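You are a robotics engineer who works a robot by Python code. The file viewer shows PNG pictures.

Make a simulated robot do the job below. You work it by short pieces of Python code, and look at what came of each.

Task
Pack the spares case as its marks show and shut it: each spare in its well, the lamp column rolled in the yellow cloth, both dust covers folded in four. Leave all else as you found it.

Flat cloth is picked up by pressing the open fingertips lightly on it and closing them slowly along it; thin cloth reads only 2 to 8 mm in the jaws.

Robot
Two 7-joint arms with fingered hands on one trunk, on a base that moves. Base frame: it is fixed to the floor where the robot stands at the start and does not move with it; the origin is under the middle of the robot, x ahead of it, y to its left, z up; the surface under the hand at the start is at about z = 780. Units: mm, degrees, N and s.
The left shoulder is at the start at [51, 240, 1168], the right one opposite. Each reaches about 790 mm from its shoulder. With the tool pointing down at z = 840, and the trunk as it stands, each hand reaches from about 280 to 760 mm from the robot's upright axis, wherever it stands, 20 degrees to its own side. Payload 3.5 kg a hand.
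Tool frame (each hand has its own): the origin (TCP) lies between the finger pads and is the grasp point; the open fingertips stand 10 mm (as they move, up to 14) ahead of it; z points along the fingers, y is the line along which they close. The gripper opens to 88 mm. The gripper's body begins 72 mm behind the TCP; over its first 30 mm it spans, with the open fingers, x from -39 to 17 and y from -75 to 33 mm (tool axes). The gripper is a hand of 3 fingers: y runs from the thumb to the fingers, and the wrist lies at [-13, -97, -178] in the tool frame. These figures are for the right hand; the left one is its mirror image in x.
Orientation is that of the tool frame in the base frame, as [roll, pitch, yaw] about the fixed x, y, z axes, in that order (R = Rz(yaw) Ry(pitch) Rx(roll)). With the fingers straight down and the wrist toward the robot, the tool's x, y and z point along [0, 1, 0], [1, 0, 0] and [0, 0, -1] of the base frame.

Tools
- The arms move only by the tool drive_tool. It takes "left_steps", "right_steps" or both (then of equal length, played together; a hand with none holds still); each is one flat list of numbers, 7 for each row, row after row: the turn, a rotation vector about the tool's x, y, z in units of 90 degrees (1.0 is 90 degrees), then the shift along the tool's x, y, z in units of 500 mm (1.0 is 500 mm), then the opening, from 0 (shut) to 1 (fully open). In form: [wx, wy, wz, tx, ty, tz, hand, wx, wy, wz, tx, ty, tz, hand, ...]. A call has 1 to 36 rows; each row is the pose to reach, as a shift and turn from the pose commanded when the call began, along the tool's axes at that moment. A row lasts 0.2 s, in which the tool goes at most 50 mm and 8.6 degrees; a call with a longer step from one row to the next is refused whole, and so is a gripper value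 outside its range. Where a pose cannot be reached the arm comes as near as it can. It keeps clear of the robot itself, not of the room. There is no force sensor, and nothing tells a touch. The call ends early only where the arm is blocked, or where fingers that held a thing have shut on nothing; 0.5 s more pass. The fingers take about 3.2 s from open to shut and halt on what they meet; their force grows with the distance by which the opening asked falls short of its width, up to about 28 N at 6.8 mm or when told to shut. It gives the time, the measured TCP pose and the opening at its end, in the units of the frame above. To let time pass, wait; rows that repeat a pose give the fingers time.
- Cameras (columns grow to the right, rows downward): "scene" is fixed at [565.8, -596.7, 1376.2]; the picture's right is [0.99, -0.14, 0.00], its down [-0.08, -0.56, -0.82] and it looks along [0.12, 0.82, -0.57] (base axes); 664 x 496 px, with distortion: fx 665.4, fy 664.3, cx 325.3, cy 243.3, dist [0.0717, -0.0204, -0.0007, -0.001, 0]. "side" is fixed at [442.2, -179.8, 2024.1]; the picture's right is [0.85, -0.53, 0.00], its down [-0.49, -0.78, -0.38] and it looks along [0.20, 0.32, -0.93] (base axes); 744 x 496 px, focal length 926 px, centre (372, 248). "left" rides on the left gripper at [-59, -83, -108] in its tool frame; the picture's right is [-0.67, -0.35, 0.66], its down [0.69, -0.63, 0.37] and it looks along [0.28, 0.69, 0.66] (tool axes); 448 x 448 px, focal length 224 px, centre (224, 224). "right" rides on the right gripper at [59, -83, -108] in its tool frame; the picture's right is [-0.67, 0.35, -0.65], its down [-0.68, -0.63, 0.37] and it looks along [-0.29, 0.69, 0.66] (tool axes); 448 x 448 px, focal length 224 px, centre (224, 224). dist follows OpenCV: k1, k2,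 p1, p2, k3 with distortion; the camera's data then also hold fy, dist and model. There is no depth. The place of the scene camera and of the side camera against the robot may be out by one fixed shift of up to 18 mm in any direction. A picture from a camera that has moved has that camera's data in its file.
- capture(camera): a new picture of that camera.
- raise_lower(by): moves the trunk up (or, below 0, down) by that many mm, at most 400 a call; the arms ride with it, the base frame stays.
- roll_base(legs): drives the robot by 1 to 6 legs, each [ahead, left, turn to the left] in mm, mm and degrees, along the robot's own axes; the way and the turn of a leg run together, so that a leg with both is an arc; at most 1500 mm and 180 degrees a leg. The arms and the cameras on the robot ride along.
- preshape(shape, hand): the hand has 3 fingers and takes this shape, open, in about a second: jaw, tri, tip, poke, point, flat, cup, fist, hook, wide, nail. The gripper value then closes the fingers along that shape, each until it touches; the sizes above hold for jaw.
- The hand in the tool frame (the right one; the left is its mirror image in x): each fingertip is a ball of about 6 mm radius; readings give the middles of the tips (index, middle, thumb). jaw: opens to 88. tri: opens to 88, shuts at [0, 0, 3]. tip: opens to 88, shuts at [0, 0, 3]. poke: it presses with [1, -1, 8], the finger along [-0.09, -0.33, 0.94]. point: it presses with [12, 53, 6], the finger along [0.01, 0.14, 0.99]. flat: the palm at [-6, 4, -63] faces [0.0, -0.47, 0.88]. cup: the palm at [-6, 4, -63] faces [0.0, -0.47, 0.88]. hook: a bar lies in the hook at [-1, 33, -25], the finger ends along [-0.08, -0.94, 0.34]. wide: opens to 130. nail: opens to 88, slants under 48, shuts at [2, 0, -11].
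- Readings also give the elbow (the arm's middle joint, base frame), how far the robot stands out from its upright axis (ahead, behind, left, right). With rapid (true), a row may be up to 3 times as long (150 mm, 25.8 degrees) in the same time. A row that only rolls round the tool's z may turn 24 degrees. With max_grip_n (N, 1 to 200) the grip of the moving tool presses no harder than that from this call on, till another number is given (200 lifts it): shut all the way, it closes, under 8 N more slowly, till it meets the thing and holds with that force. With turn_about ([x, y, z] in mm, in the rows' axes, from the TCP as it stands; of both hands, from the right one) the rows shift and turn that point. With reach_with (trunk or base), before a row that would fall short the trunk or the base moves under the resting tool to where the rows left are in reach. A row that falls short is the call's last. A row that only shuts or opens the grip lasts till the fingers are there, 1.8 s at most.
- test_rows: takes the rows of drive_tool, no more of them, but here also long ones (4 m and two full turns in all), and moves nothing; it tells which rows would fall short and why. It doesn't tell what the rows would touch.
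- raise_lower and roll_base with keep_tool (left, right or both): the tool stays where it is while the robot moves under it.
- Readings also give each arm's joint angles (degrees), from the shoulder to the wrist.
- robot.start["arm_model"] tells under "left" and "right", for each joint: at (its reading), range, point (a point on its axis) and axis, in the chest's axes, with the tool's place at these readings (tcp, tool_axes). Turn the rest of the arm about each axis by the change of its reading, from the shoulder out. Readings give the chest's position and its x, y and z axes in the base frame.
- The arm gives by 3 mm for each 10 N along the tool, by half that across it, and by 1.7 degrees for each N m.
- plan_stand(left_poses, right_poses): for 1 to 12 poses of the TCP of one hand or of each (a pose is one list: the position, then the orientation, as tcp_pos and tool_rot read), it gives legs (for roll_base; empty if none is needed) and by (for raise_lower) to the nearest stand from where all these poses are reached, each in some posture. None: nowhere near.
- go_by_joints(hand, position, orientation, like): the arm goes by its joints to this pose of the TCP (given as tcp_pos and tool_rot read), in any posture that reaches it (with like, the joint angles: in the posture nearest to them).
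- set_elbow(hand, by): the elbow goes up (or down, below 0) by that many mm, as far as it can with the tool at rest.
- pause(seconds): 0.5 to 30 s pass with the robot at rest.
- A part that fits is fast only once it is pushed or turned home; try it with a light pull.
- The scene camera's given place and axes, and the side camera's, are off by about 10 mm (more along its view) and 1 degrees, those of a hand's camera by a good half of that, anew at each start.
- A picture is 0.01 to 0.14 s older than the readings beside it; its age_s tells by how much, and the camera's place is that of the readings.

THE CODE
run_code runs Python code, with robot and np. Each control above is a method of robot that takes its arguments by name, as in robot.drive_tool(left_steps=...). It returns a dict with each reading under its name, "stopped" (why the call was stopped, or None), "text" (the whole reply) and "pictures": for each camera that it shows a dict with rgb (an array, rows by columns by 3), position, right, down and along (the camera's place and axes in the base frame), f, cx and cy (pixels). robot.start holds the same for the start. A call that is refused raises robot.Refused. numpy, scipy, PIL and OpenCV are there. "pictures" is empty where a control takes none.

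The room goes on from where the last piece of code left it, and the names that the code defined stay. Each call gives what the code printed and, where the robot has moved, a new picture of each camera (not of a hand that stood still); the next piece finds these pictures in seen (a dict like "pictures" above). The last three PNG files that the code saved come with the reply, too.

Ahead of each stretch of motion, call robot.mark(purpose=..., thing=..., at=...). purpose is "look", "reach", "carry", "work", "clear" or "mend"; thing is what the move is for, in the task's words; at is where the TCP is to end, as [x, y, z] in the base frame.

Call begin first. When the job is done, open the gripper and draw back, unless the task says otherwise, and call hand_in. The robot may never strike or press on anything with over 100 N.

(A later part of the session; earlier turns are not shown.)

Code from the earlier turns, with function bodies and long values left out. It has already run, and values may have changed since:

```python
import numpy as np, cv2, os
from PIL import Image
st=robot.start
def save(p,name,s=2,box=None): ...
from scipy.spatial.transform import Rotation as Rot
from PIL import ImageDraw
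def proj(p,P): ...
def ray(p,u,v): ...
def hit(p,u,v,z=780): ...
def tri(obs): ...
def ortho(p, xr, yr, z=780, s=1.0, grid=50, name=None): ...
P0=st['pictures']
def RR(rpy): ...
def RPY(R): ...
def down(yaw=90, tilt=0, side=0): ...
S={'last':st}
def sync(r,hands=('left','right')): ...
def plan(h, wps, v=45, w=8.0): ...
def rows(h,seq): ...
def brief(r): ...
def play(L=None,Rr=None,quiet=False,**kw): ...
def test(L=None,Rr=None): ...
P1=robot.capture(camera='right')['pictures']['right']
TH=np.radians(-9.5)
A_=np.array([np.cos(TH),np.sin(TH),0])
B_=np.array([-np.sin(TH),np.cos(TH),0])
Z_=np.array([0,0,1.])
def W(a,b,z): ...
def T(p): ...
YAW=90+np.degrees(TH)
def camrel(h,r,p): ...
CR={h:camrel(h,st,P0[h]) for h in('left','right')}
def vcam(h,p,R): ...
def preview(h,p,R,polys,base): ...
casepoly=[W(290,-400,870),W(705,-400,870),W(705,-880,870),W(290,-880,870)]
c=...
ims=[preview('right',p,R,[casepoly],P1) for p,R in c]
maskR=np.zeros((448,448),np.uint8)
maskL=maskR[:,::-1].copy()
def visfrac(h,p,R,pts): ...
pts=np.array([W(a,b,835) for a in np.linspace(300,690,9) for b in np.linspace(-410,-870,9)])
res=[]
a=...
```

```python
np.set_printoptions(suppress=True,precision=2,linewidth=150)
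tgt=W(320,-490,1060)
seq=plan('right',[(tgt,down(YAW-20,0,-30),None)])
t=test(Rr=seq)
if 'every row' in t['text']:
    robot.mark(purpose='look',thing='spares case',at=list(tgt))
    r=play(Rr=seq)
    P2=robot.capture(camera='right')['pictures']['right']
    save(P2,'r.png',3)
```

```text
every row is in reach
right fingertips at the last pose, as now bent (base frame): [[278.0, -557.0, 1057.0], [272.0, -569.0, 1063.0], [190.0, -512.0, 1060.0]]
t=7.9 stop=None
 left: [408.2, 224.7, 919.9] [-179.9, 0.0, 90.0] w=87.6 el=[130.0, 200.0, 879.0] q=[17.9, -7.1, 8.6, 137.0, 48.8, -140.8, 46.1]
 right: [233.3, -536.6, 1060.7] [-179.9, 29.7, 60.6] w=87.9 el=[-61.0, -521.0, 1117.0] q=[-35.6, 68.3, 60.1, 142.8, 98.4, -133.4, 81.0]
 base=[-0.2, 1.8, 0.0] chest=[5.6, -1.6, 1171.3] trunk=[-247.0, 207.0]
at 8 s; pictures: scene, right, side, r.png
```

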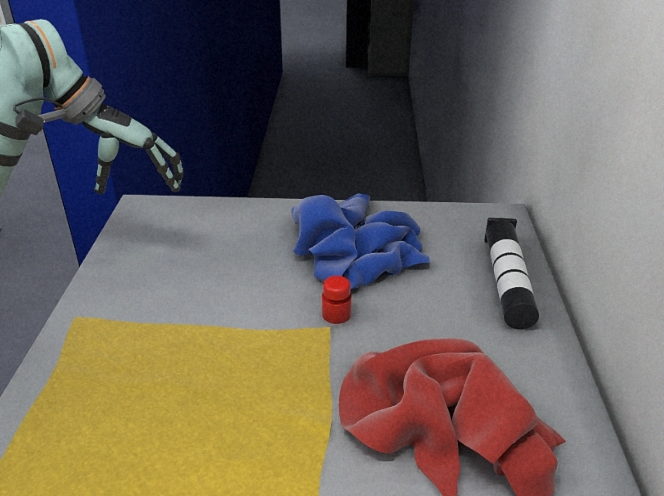

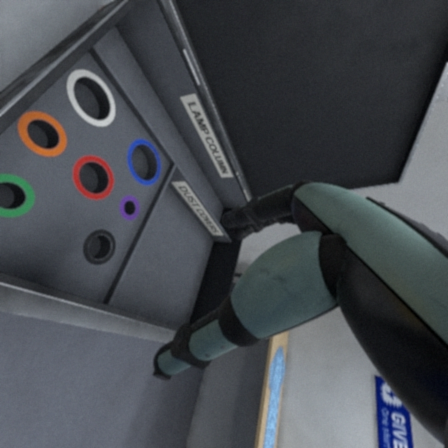

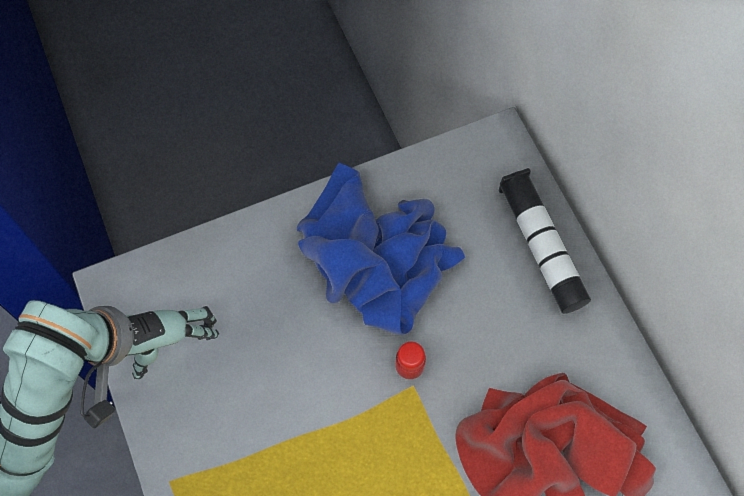

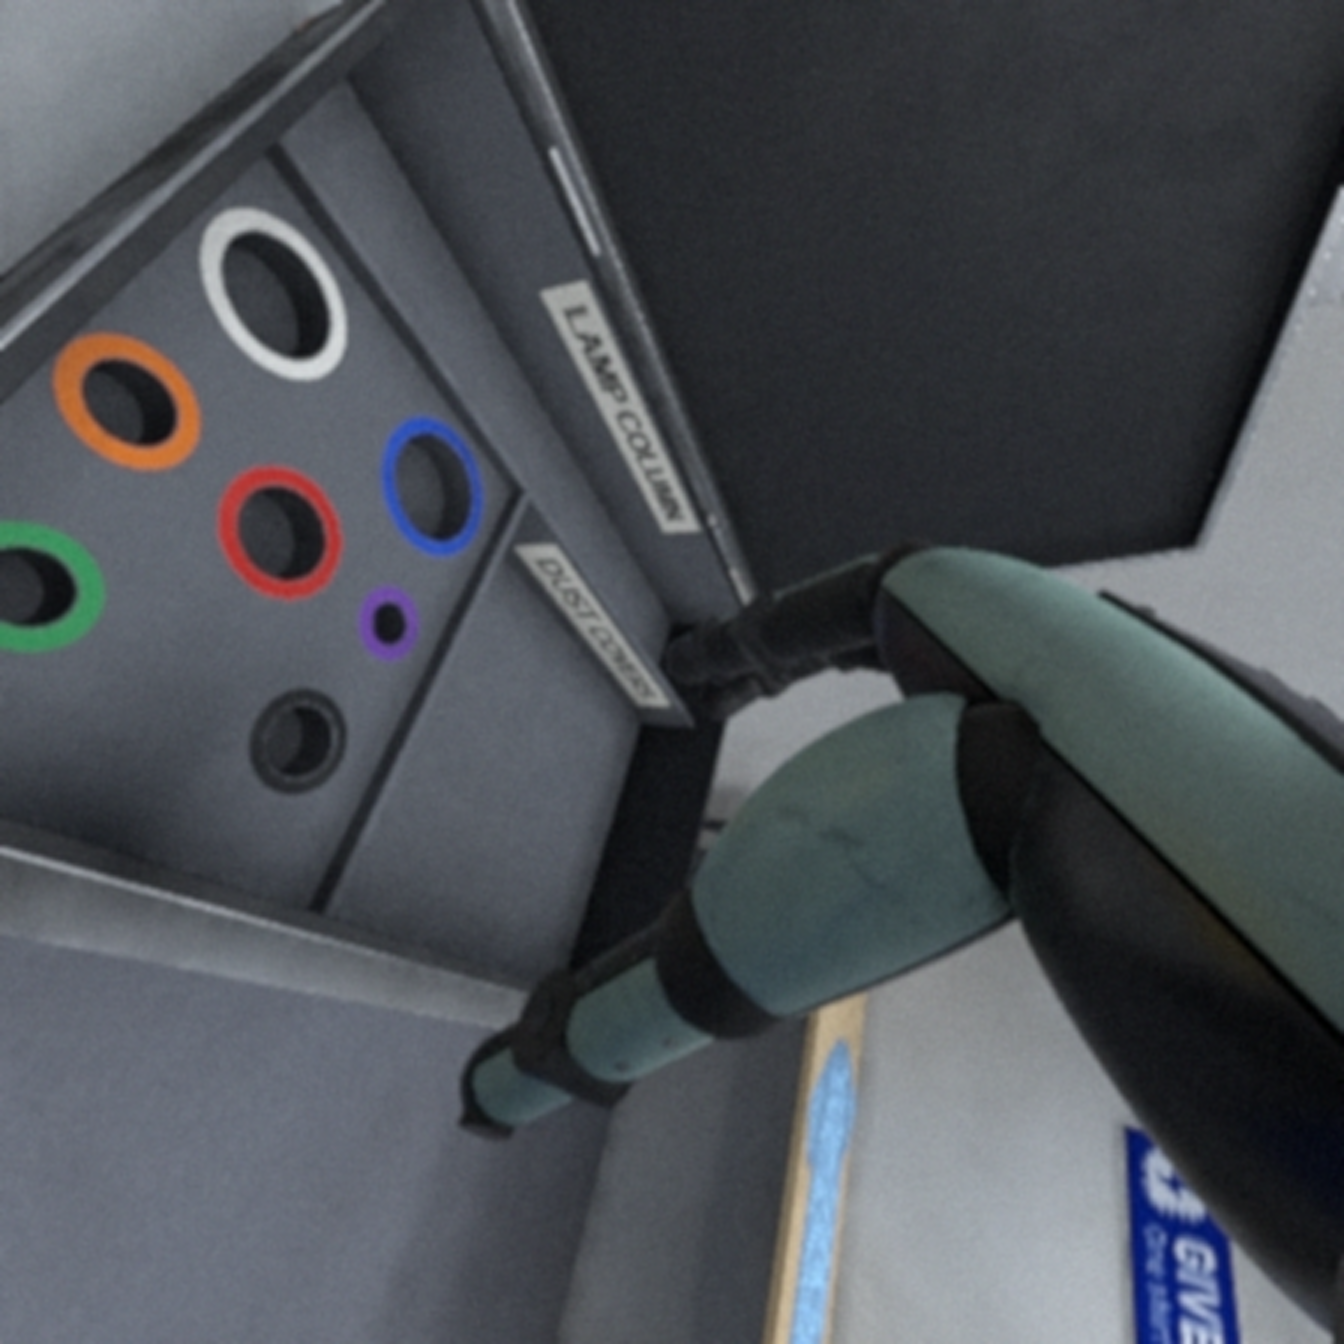

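```python
VIEWS={}
def cap(cam,n=4,name=None):
    rs=[robot.capture(camera=cam) for i in range(n)]
    p=dict(rs[-1]['pictures'][cam]); p['rgb']=np.mean([x['pictures'][cam]['rgb'] for x in rs],0).round().astype(np.uint8); p['cam']=cam
    if name: VIEWS[name]=p
    return p
P2=cap('right',6,'r2'); VIEWS['r1']=dict(P1,cam='right'); VIEWS['r0']=dict(P0['right'],cam='right'); VIEWS['l0']=dict(P0['left'],cam='left')
def orthoT(p,ar,br,z=780,s=1.0,grid=50,name=None,gain=1.0):
    H=int((ar[1]-ar[0])*s);Wd=int((br[1]-br[0])*s)
    a=ar[1]-(np.arange(H)+.5)/s;b=br[1]-(np.arange(Wd)+.5)/s
    AA,BB=np.meshgrid(a,b,indexing='ij')
    P=AA[...,None]*A_+BB[...,None]*B_+z*Z_
    uv=proj(p,P).astype(np.float32)
    im=cv2.remap(p['rgb'],uv[...,0],uv[...,1],cv2.INTER_CUBIC,borderValue=(0,0,0))
    if gain!=1: im=np.clip(im*float(gain),0,255).astype(np.uint8)
    if grid:
        I=Image.fromarray(im).convert('RGBA');O=Image.new('RGBA',I.size,(0,0,0,0));D=ImageDraw.Draw(O)
        for x in range(int(np.ceil(ar[0]/grid)*grid),int(ar[1]),grid):
            r=(ar[1]-x)*s;D.line([(0,r),(Wd,r)],fill=(0,255,255,60));D.text((2,r-11),str(x),fill=(255,255,255,255))
        for y in range(int(np.ceil(br[0]/grid)*grid),int(br[1]),grid):
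            c=(br[1]-y)*s;D.line([(c,0),(c,H)],fill=(0,255,255,60));D.text((c+2,2),str(y),fill=(255,255,255,255))
        im=np.array(Image.alpha_composite(I,O).convert('RGB'))
    if name: Image.fromarray(im).save(name)
    return im
def px(u,v,s,o=(0,0)): return (o[0]+(u+.5)/s-.5,o[1]+(v+.5)/s-.5)
for nm,o1,o2 in [('blue',(605,604),(432,486)),('red',(588,691),(280,532)),('lampTL',(585,430),(583,280)),('lampBL',(566,450),(541,291)),('white',(521,604),(273,293))]:
    X,e=tri([(P1,*px(*o1,2.5)),(P2,*px(*o2,3))]);print(nm,T(X),e)
orthoT(P2,(230,760),(-950,-350),z=815,s=2,name='o.png',gain=1.4);
save(P1,'r.png',5,(0,50,280,400))
```

```text
blue [ 519.35 -566.95  821.5 ] [array([-0.5,  0.5]), array([ 1.1, -0.1])]
red [ 434.13 -511.    820.44] [array([-0.6,  0.9]), array([ 1.9, -0.3])]
lampTL [ 707.9  -565.07  860.68] [array([-0.4,  0.3]), array([0.7, 0. ])]
lampBL [ 698.9  -560.54  831.1 ] [array([-0.3,  0.3]), array([0.5, 0. ])]
white [ 519.98 -448.39  826.27] [array([-0.6,  0.7]), array([ 1.7, -0. ])]
at 8 s; pictures: o.png, r.png
```

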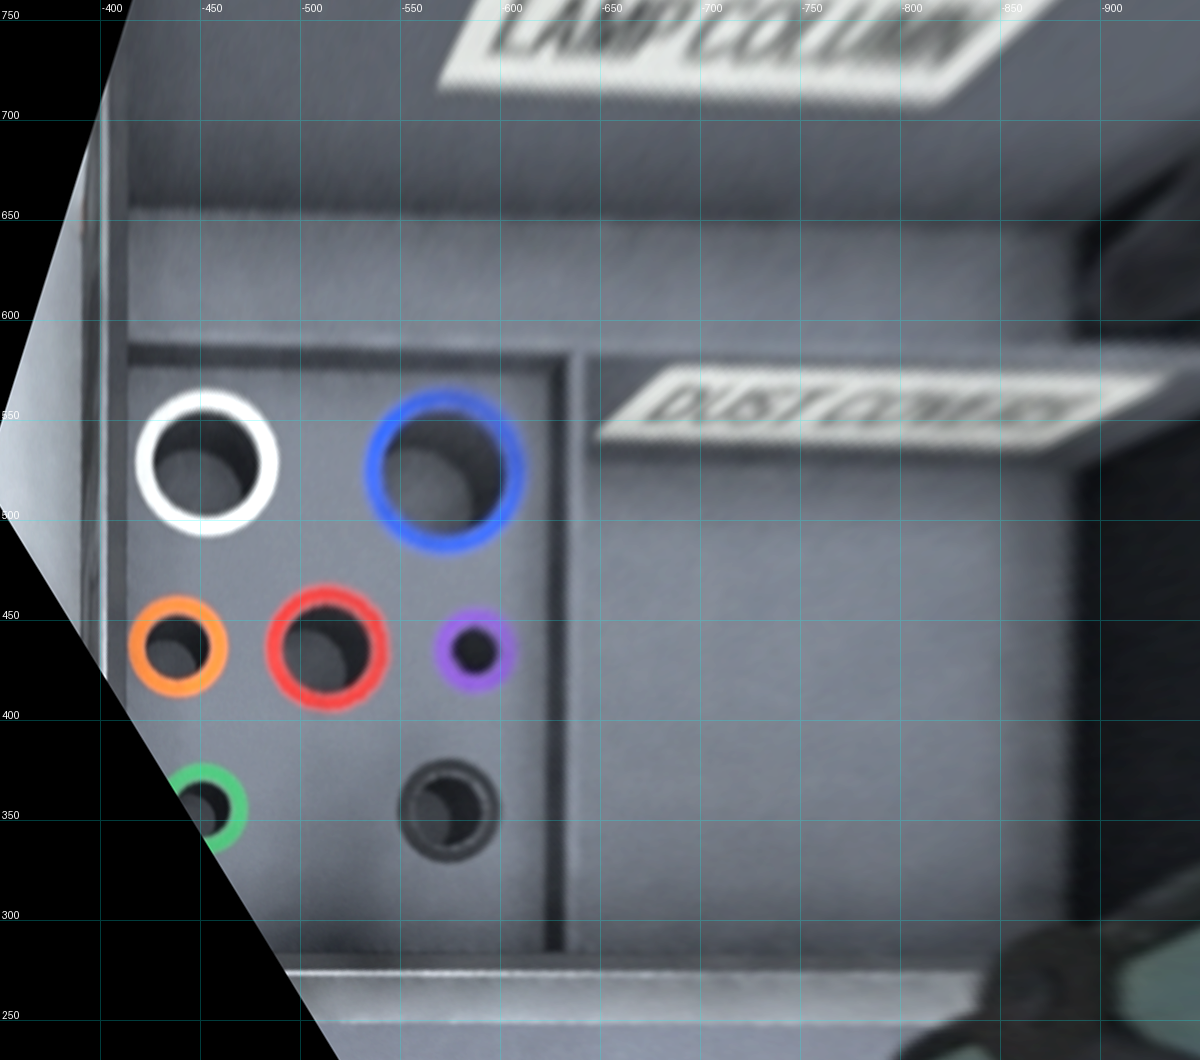

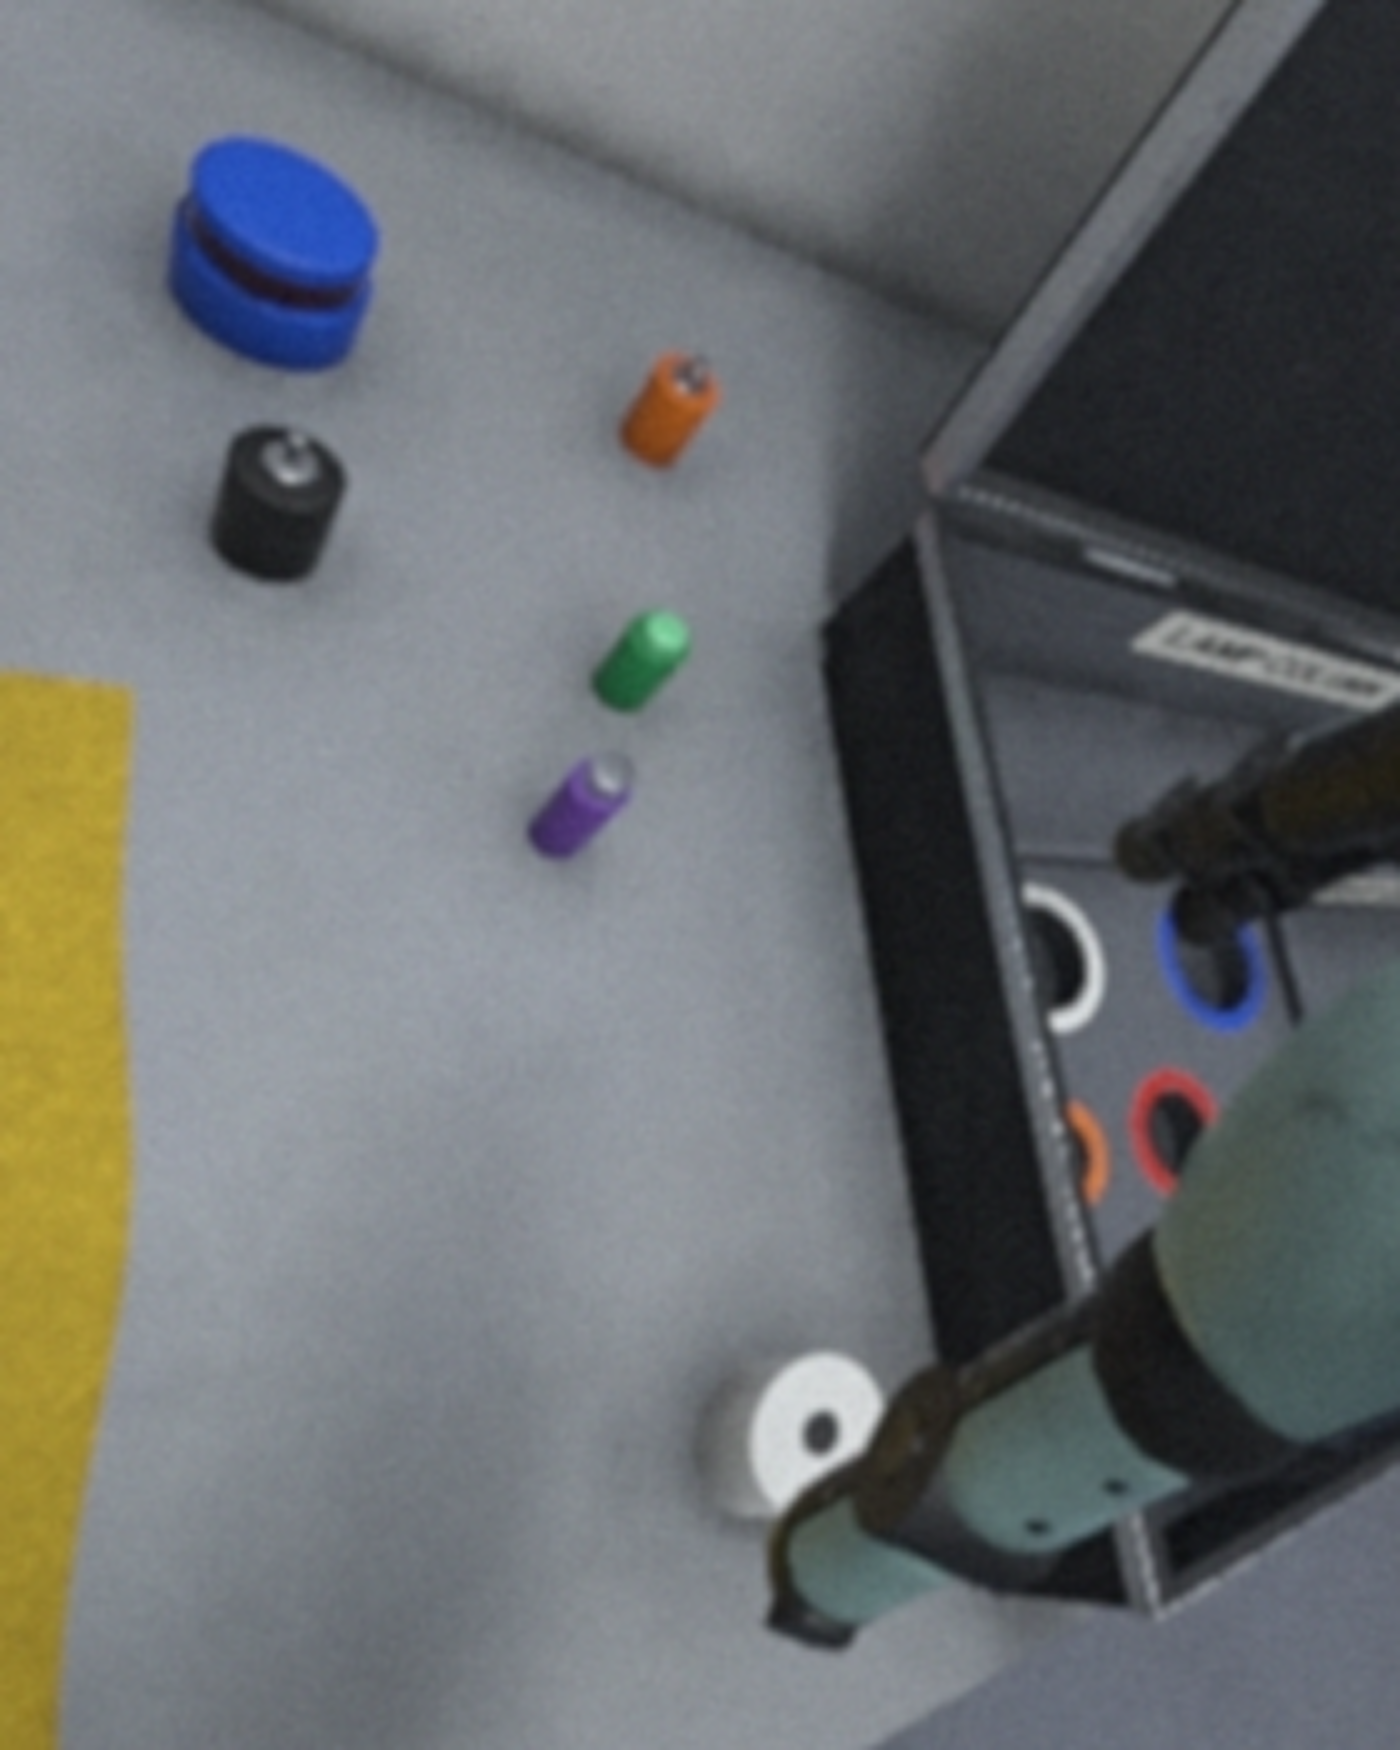

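```python
def PS(p,R): return [float(x) for x in list(p)+list(RPY(R))]
def stand(L=None,Rr=None):
    a={}
    if L:a['left_poses']=[PS(*x) for x in L]
    if Rr:a['right_poses']=[PS(*x) for x in Rr]
    r=robot.plan_stand(**a);print(r['text']);return r
sp=dict(white=(350,-315),purple=(590,-265),green=(665,-292),black=(700,-177),blue=(800,-175),orange=(800,-322))
wl=dict(white=(522,-450),blue=(519,-567),orange=(434,-437),red=(434,-511),purple=(433,-585),green=(353,-450),black=(353,-571))
stand(Rr=[(W(*v,820),down(YAW+10)) for v in sp.values()]+[(W(*wl[k],835),down(YAW)) for k in('white','blue','green','black')])
stand(L=[(W(904,293,805),down(YAW))])
stand(L=[(W(904,293,805),down(YAW,25))])
stand(L=[(W(645,199,820),down(90))])
# arm model
AM=st['arm_model']
def fk(h,q,chest=None,all=False):
    m=AM[h];R=np.eye(3);t=np.zeros(3);pts=[]
    for i in range(7):
        pt=np.array(m['point'][i]);ax=np.array(m['axis'][i]);ax=ax/np.linalg.norm(ax)
        pts.append(R@pt+t)
        Ri=Rot.from_rotvec(ax*np.radians(q[i]-m['at'][i])).as_matrix()
        t=t+R@(pt-Ri@pt);R=R@Ri
    p=R@np.array(m['tcp'])+t;Rt=R@np.array(m['tool_axes']).T
    if chest is not None:
        c,C=chest;p=c+C@p;Rt=C@Rt;pts=[c+C@x for x in pts]
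    return (p,Rt,np.array(pts)) if all else (p,Rt)
def chest(r): return np.array(r['chest position']),np.array(r['chest axes']).T
r=S['last'];p,R,pts=fk('right',r['right_joint angles'],chest(r),True);print(p,RPY(R),pts)
print(r['stands out'])
```

```text
legs: [[75.0, 0.0, 0.0], [0.0, 0.0, 30.0]]
by: -100.0
legs: [[150.0, 75.0, 0.0], [0.0, 0.0, -30.0]]
by: -100.0
legs: [[150.0, 75.0, 0.0], [0.0, 0.0, -30.0]]
by: -100.0
legs: []
by: -200.0
[ 231.2  -536.79 1062.56] [-179.94   29.63   60.57] [[  42.95 -174.8  1167.73]
 [  31.79 -241.13 1172.49]
 [  -3.66 -321.96 1153.  ]
 [ -62.01 -523.26 1116.5 ]
 [  25.36 -508.55 1153.08]
 [ 184.72 -422.3  1223.48]
 [ 202.82 -457.48 1185.25]]
[470.0, 230.0, 300.0, 590.0]
at 8 s; pictures: scene, side
```

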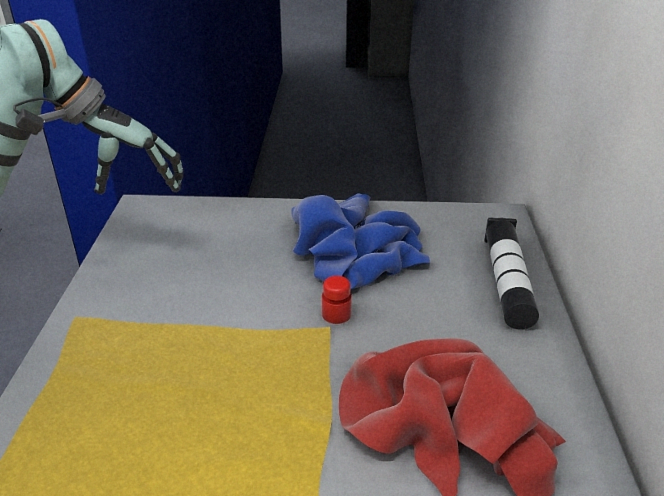

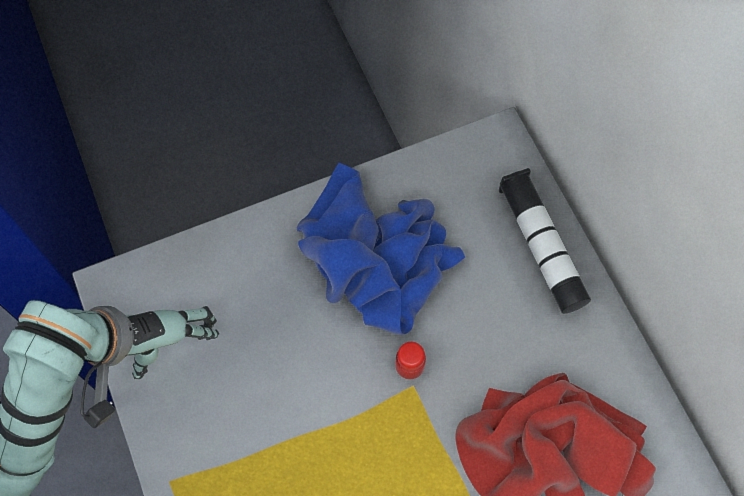

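```python
sc=cap('scene',6,'sc0');si=cap('side',6,'si0');L0=cap('left',6,'l0b')
for n,(u,v) in dict(cabfar=(282,75),cabnear=(252,195)).items(): print(n,T(hit(sc,u,v,0)))
print('cab corner',T(tri([(sc,80,240),(si,92,352)])[0]))
print(T(hit(sc,80,264,0)),T(hit(si,113,255,0)),T(hit(si,30,0,0)),T(hit(si,108,400,0)))
seq=plan('left',[([620,105,905],down(80),0.8),([668,88,870],None,None),([668,88,820],None,None)])
test(L=seq)
save(L0,'l.png',3)
```

```text
cabfar [ 311.3 3218.9    0. ]
cabnear [ 296.25 1852.8     0.  ]
cab corner [245.09 374.   779.13]
[-241.51 1361.89    0.  ] [217.72 881.93   0.  ] [ 225.42 1670.5     0.  ] [107.47 552.85  -0.  ]
every row is in reach
left fingertips at the last pose, as now bent (base frame): [[715.0, 74.0, 820.0], [718.0, 88.0, 819.0], [618.0, 96.0, 821.0]]
at 8 s; pictures: scene, side, l.png
```

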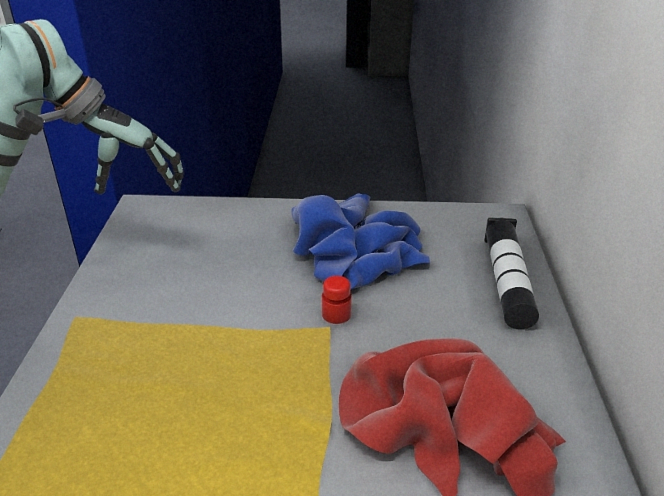

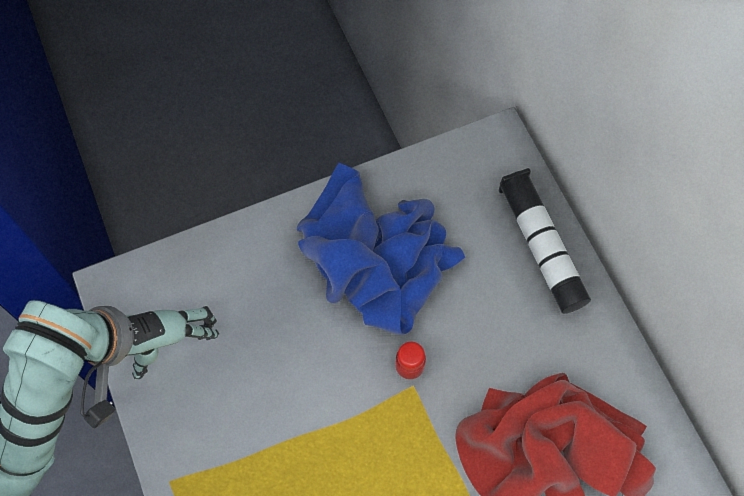

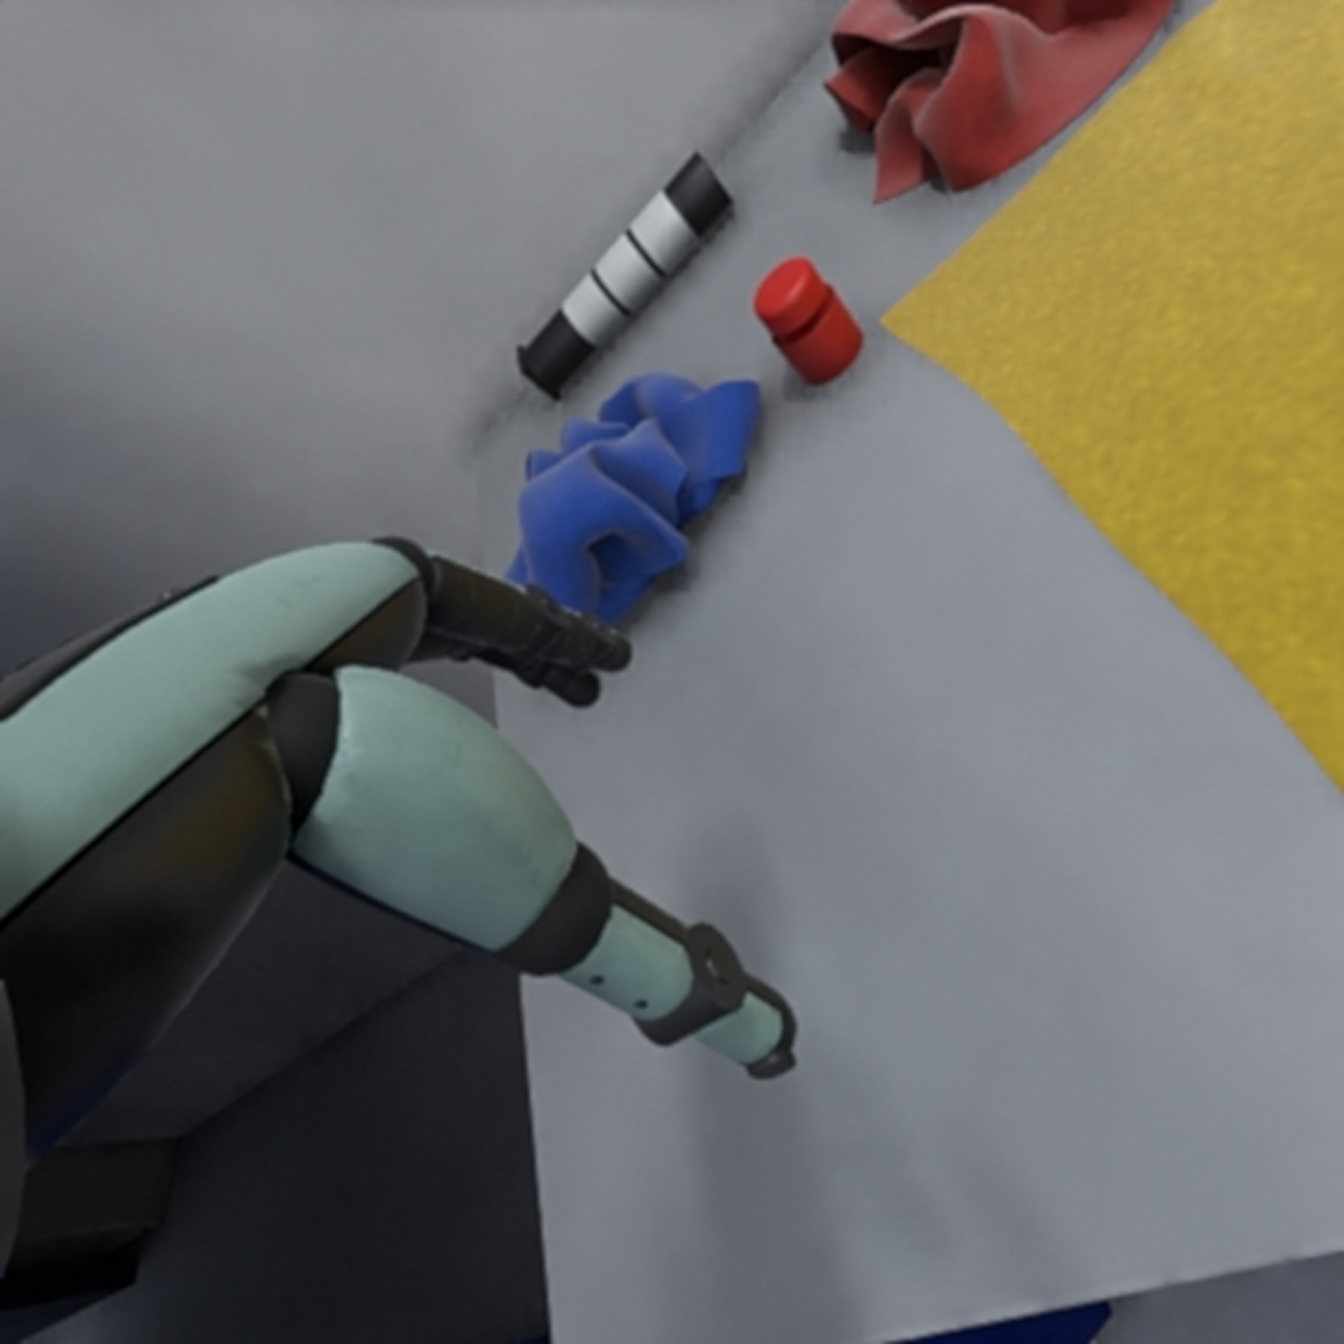

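```python
print(T(hit(L0,*px(1110,1310,3),0)),T(hit(L0,*px(1095,1340,3),0)),T(hit(L0,*px(540,1340,3),0)))
def capH(h,name,n=5):
    p=cap(h,n,name); r=S['last']
    p['tcp']=np.array(r[h+'_tcp_pos']);p['Rt']=RR(r[h+'_tool_rot']);p['tips']=np.array(r[h+'_fingertips'])
    return p
L0=capH('left','l0b')
for k,h,rr in(('r0','right',st),('l0','left',st)):
    VIEWS[k].update(tcp=np.array(rr[h+'_tcp_pos']),Rt=RR(rr[h+'_tool_rot']),tips=np.array(rr[h+'_fingertips']))
P2=capH('right','r2')
robot.mark(purpose='reach',thing='red spare',at=[668,88,820])
r=play(L=plan('left',[([600,120,915],down(80),0.85),([664,89,868],None,0.8,30)]))
L1=capH('left','l1');sc1=cap('scene',5,'sc1');si1=cap('side',5,'si1')
save(L1,'l.png',3);save(sc1,'sc.png',4,(180,60,460,340));save(si1,'si.png',4,(250,200,530,460))
print(r['left_fingertips'])
```

```text
[140.98 554.28   0.  ] [121.43 583.66   0.  ] [ 240.55 1486.67    0.  ]
t=10.5 stop=None
 left: [664.2, 88.3, 868.9] [179.9, -0.1, 80.0] w=72.0 el=[314.0, 245.0, 1006.0] q=[58.3, 12.8, -21.6, 61.3, 41.8, -80.9, 43.5]
 right: [233.8, -536.0, 1060.3] [-179.9, 29.7, 60.6] w=87.9 el=[-62.0, -521.0, 1116.0] q=[-35.8, 68.1, 60.4, 143.1, 98.6, -133.5, 81.1]
 base=[-0.2, 1.8, 0.0] chest=[7.4, -1.7, 1170.6] trunk=[-247.0, 207.0]
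[[-4.9, 41.7, 3.3], [8.4, 41.0, 3.4], [-0.5, -41.0, 2.9]]
at 11 s; pictures: scene, left, side, l.png, sc.png, si.png
```

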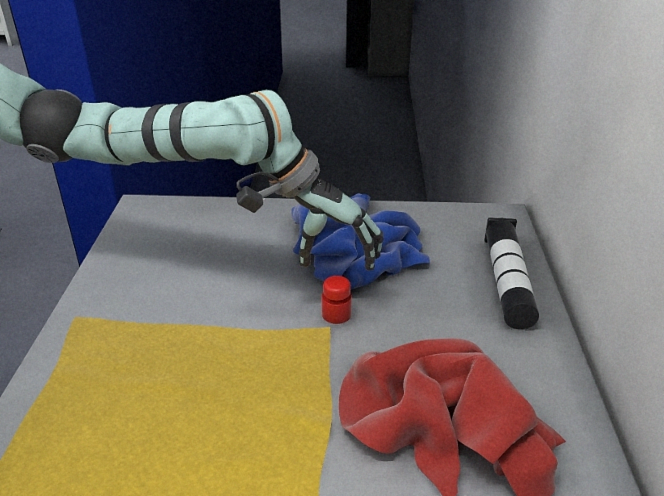

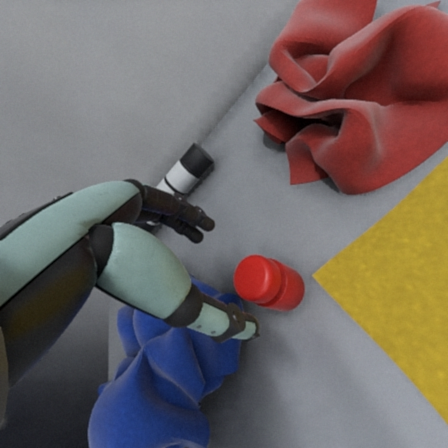

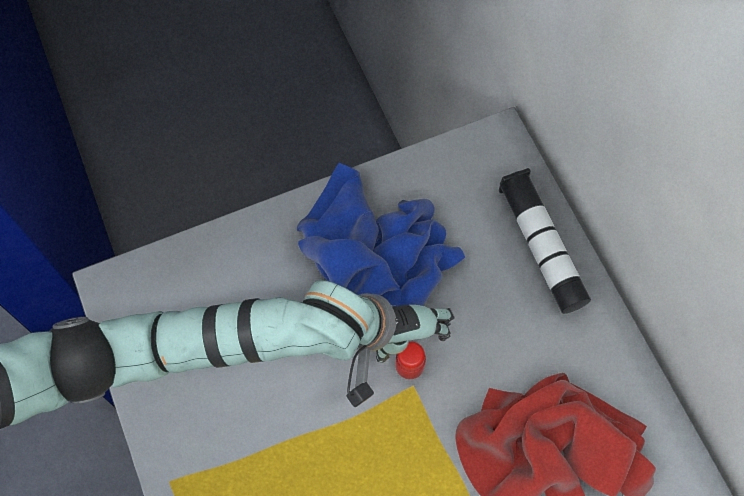

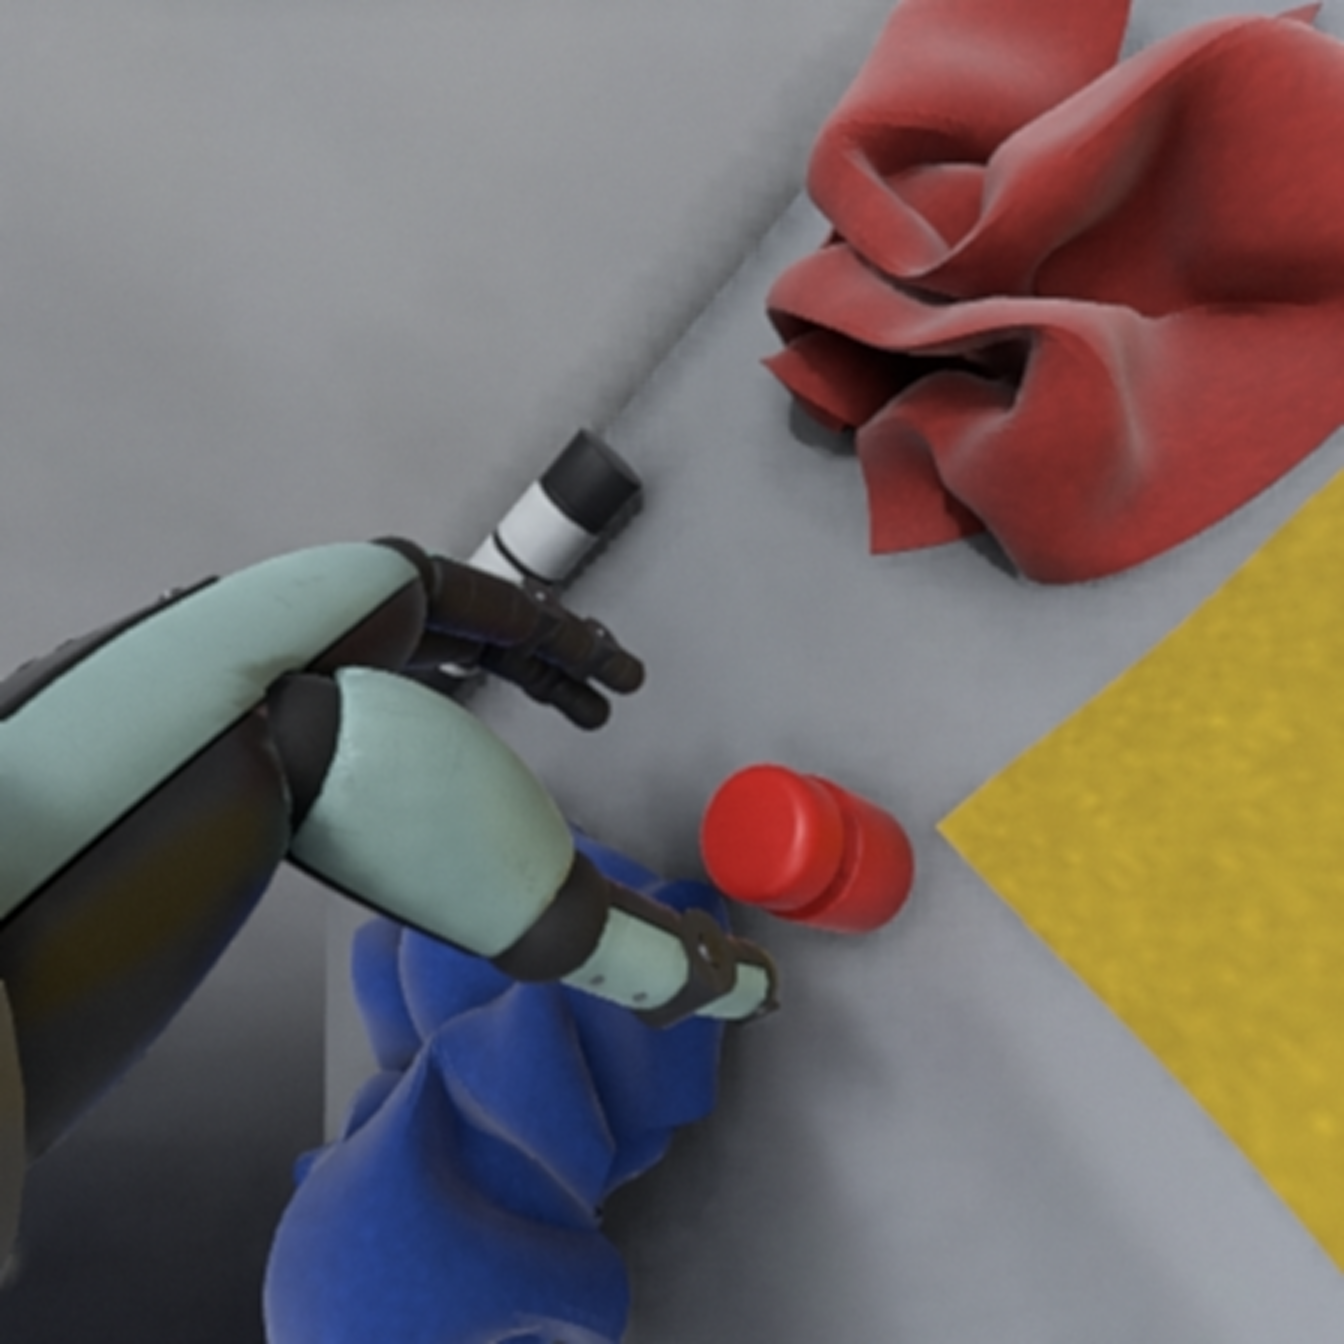

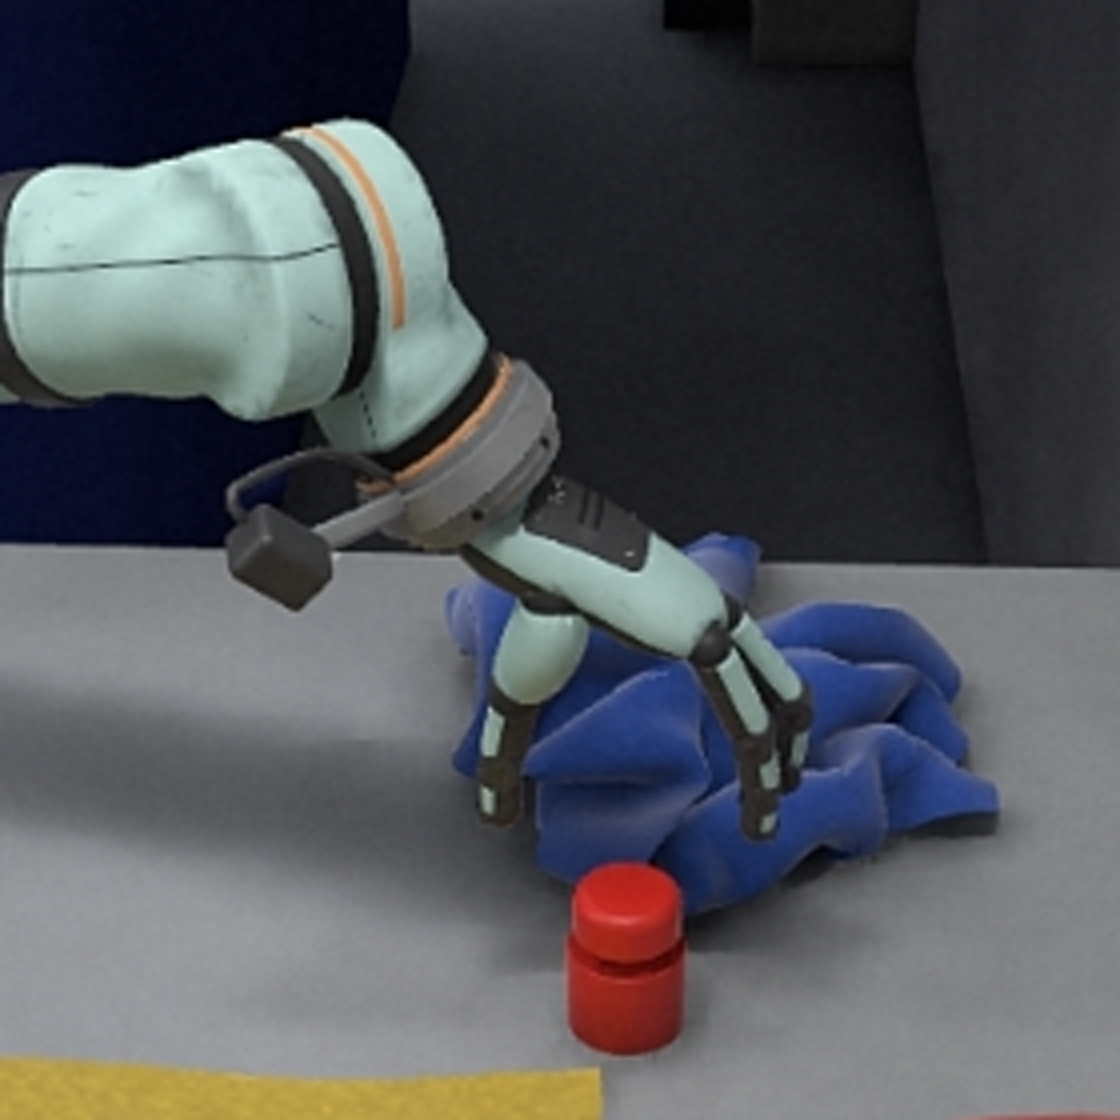

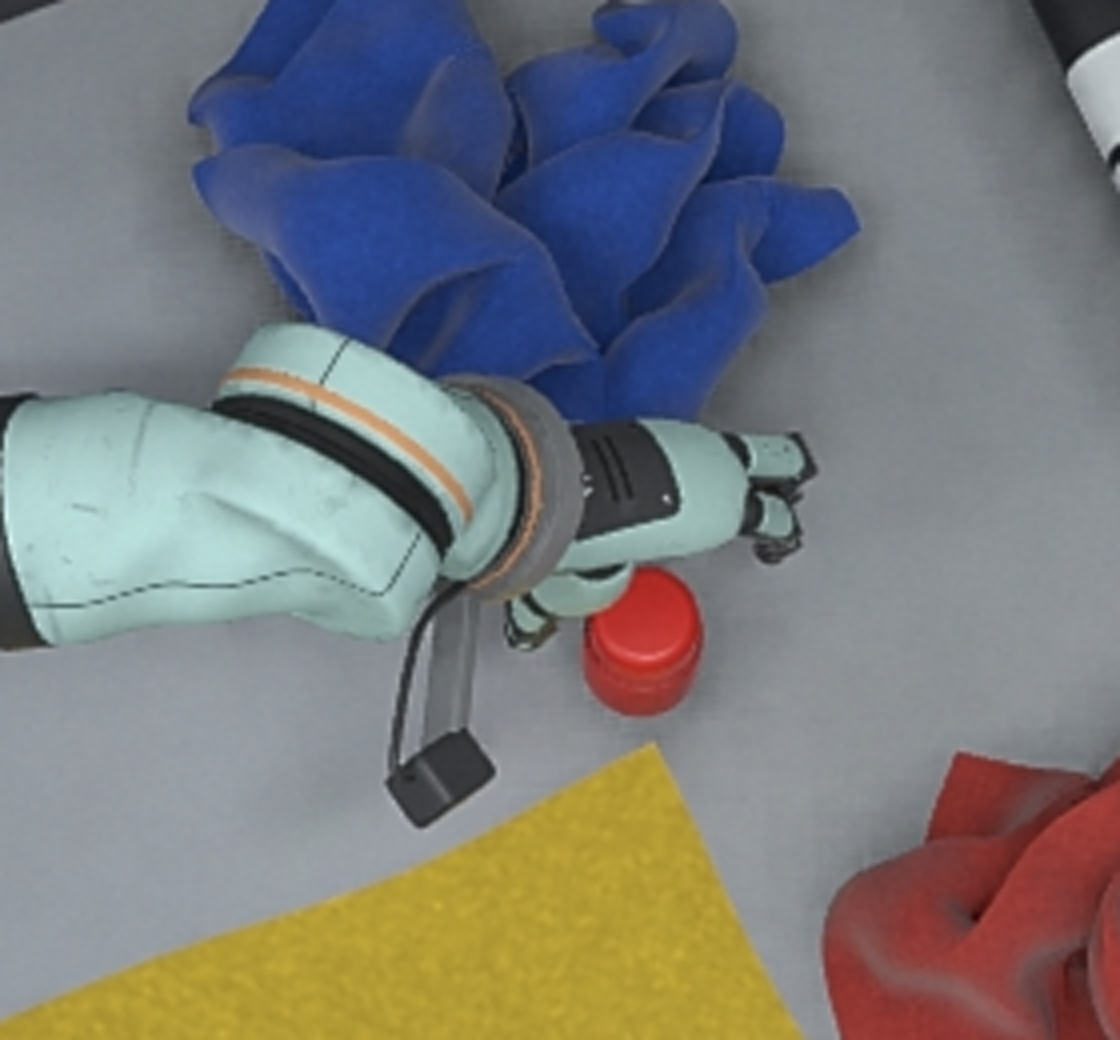

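```python
def chan(im,c):
    f=im.astype(np.float32);R_,G,B=f[...,0],f[...,1],f[...,2];s=R_+G+B+20
    return {'y':(R_+G-2*B)/s,'r':(2*R_-G-B)/s,'b':(2*B-R_-G)/s,'g':(2*G-R_-B)/s,'l':s/765,'o':(R_-B)/s,'p':(R_+B-2*G)/s}[c]*255
def refine(v,u0,v0,c,w=4):
    g=chan(VIEWS[v]['rgb'],c).astype(np.float32)
    p=np.array([[[u0,v0]]],np.float32)
    cv2.cornerSubPix(g,p,(w,w),(-1,-1),(3,50,0.001));return tuple(float(x) for x in p.ravel())
def montage(items,name='m.png',R=14,s=7,cols=7):
    t=[]
    for lab,v,u0,v0 in items:
        M=np.array([[s,0,(R-u0)*s],[0,s,(R-v0)*s]],np.float32)
        im=cv2.warpAffine(VIEWS[v]['rgb'],M,(2*R*s,2*R*s),flags=cv2.INTER_CUBIC)
        im=(255*(im/255.)**0.7).astype(np.uint8)
        cv2.drawMarker(im,(R*s,R*s),(0,255,255),cv2.MARKER_CROSS,14,1);cv2.putText(im,f'{lab}/{v}',(2,12),0,0.45,(255,255,255),1);t.append(im)
    while len(t)%cols:t.append(np.zeros_like(t[0]))
    Image.fromarray(np.vstack([np.hstack(t[i:i+cols]) for i in range(0,len(t),cols)])).save(name)
OBS=[]
raw=[('yFL','y',[('sc1',330,327),('si1',413.5,385.5),('l0b',293,106),('l1',312,275),('r0',104,80)]),
('yNL','y',[('sc1',73,318),('si1',169,481)]),('yFR','y',[('r0',237,259),('r1',26,187)]),
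('rc1','r',[('si1',489,388),('l0b',291,67),('l1',290,184),('r0',166,101)]),
('rc3','r',[('r0',244,189)]),('rc4','r',[('l0b',274,28),('l1',253.5,119.5)]),('rc2','r',[('sc1',565,441)]),
('tNL','l',[('sc1',122.5,195),('si1',73,273)]),('tFL','l',[('sc1',525,204),('si1',515,107)])]
for n,c,l in raw:
    for v,u0,v0 in l: OBS.append((n,v,*refine(v,u0,v0,c,3)))
TIPO=[]
def tipsW(p,i): return p['tcp']+p['Rt']@p['tips'][i]
it=[]
for v in('l0b','l1','r0','r2'):
    for i in range(3): it.append((f'tip{i}',v,*proj(VIEWS[v],tipsW(VIEWS[v],i))))
for v in('sc1','si1'):
    for i in range(3): it.append((f'tip{i}',v,*proj(VIEWS[v],tipsW(L1,i))))
montage(OBS);montage(it,'m2.png',R=20,s=6,cols=6)
for x in it: print(x[0],x[1],np.round(x[2:],1))
```

```text
tip0 l0b [211.3 215.5]
tip1 l0b [200.4 227.5]
tip2 l0b [263.8 340.8]
tip0 l1 [214.4 223. ]
tip1 l1 [203.8 235. ]
tip2 l1 [257.7 325.7]
tip0 r0 [237.1 217.4]
tip1 r0 [247.7 228. ]
tip2 r0 [183.  342.8]
tip0 r2 [237.3 217.7]
tip1 r2 [247.9 228.3]
tip2 r2 [183.3 343.2]
tip0 sc1 [359.2 269.2]
tip1 sc1 [358.5 263.2]
tip2 sc1 [295.1 265.7]
tip0 si1 [437.2 332.6]
tip1 si1 [432.6 323.8]
tip2 si1 [377.3 352.8]
at 11 s; pictures: m.png, m2.png
```

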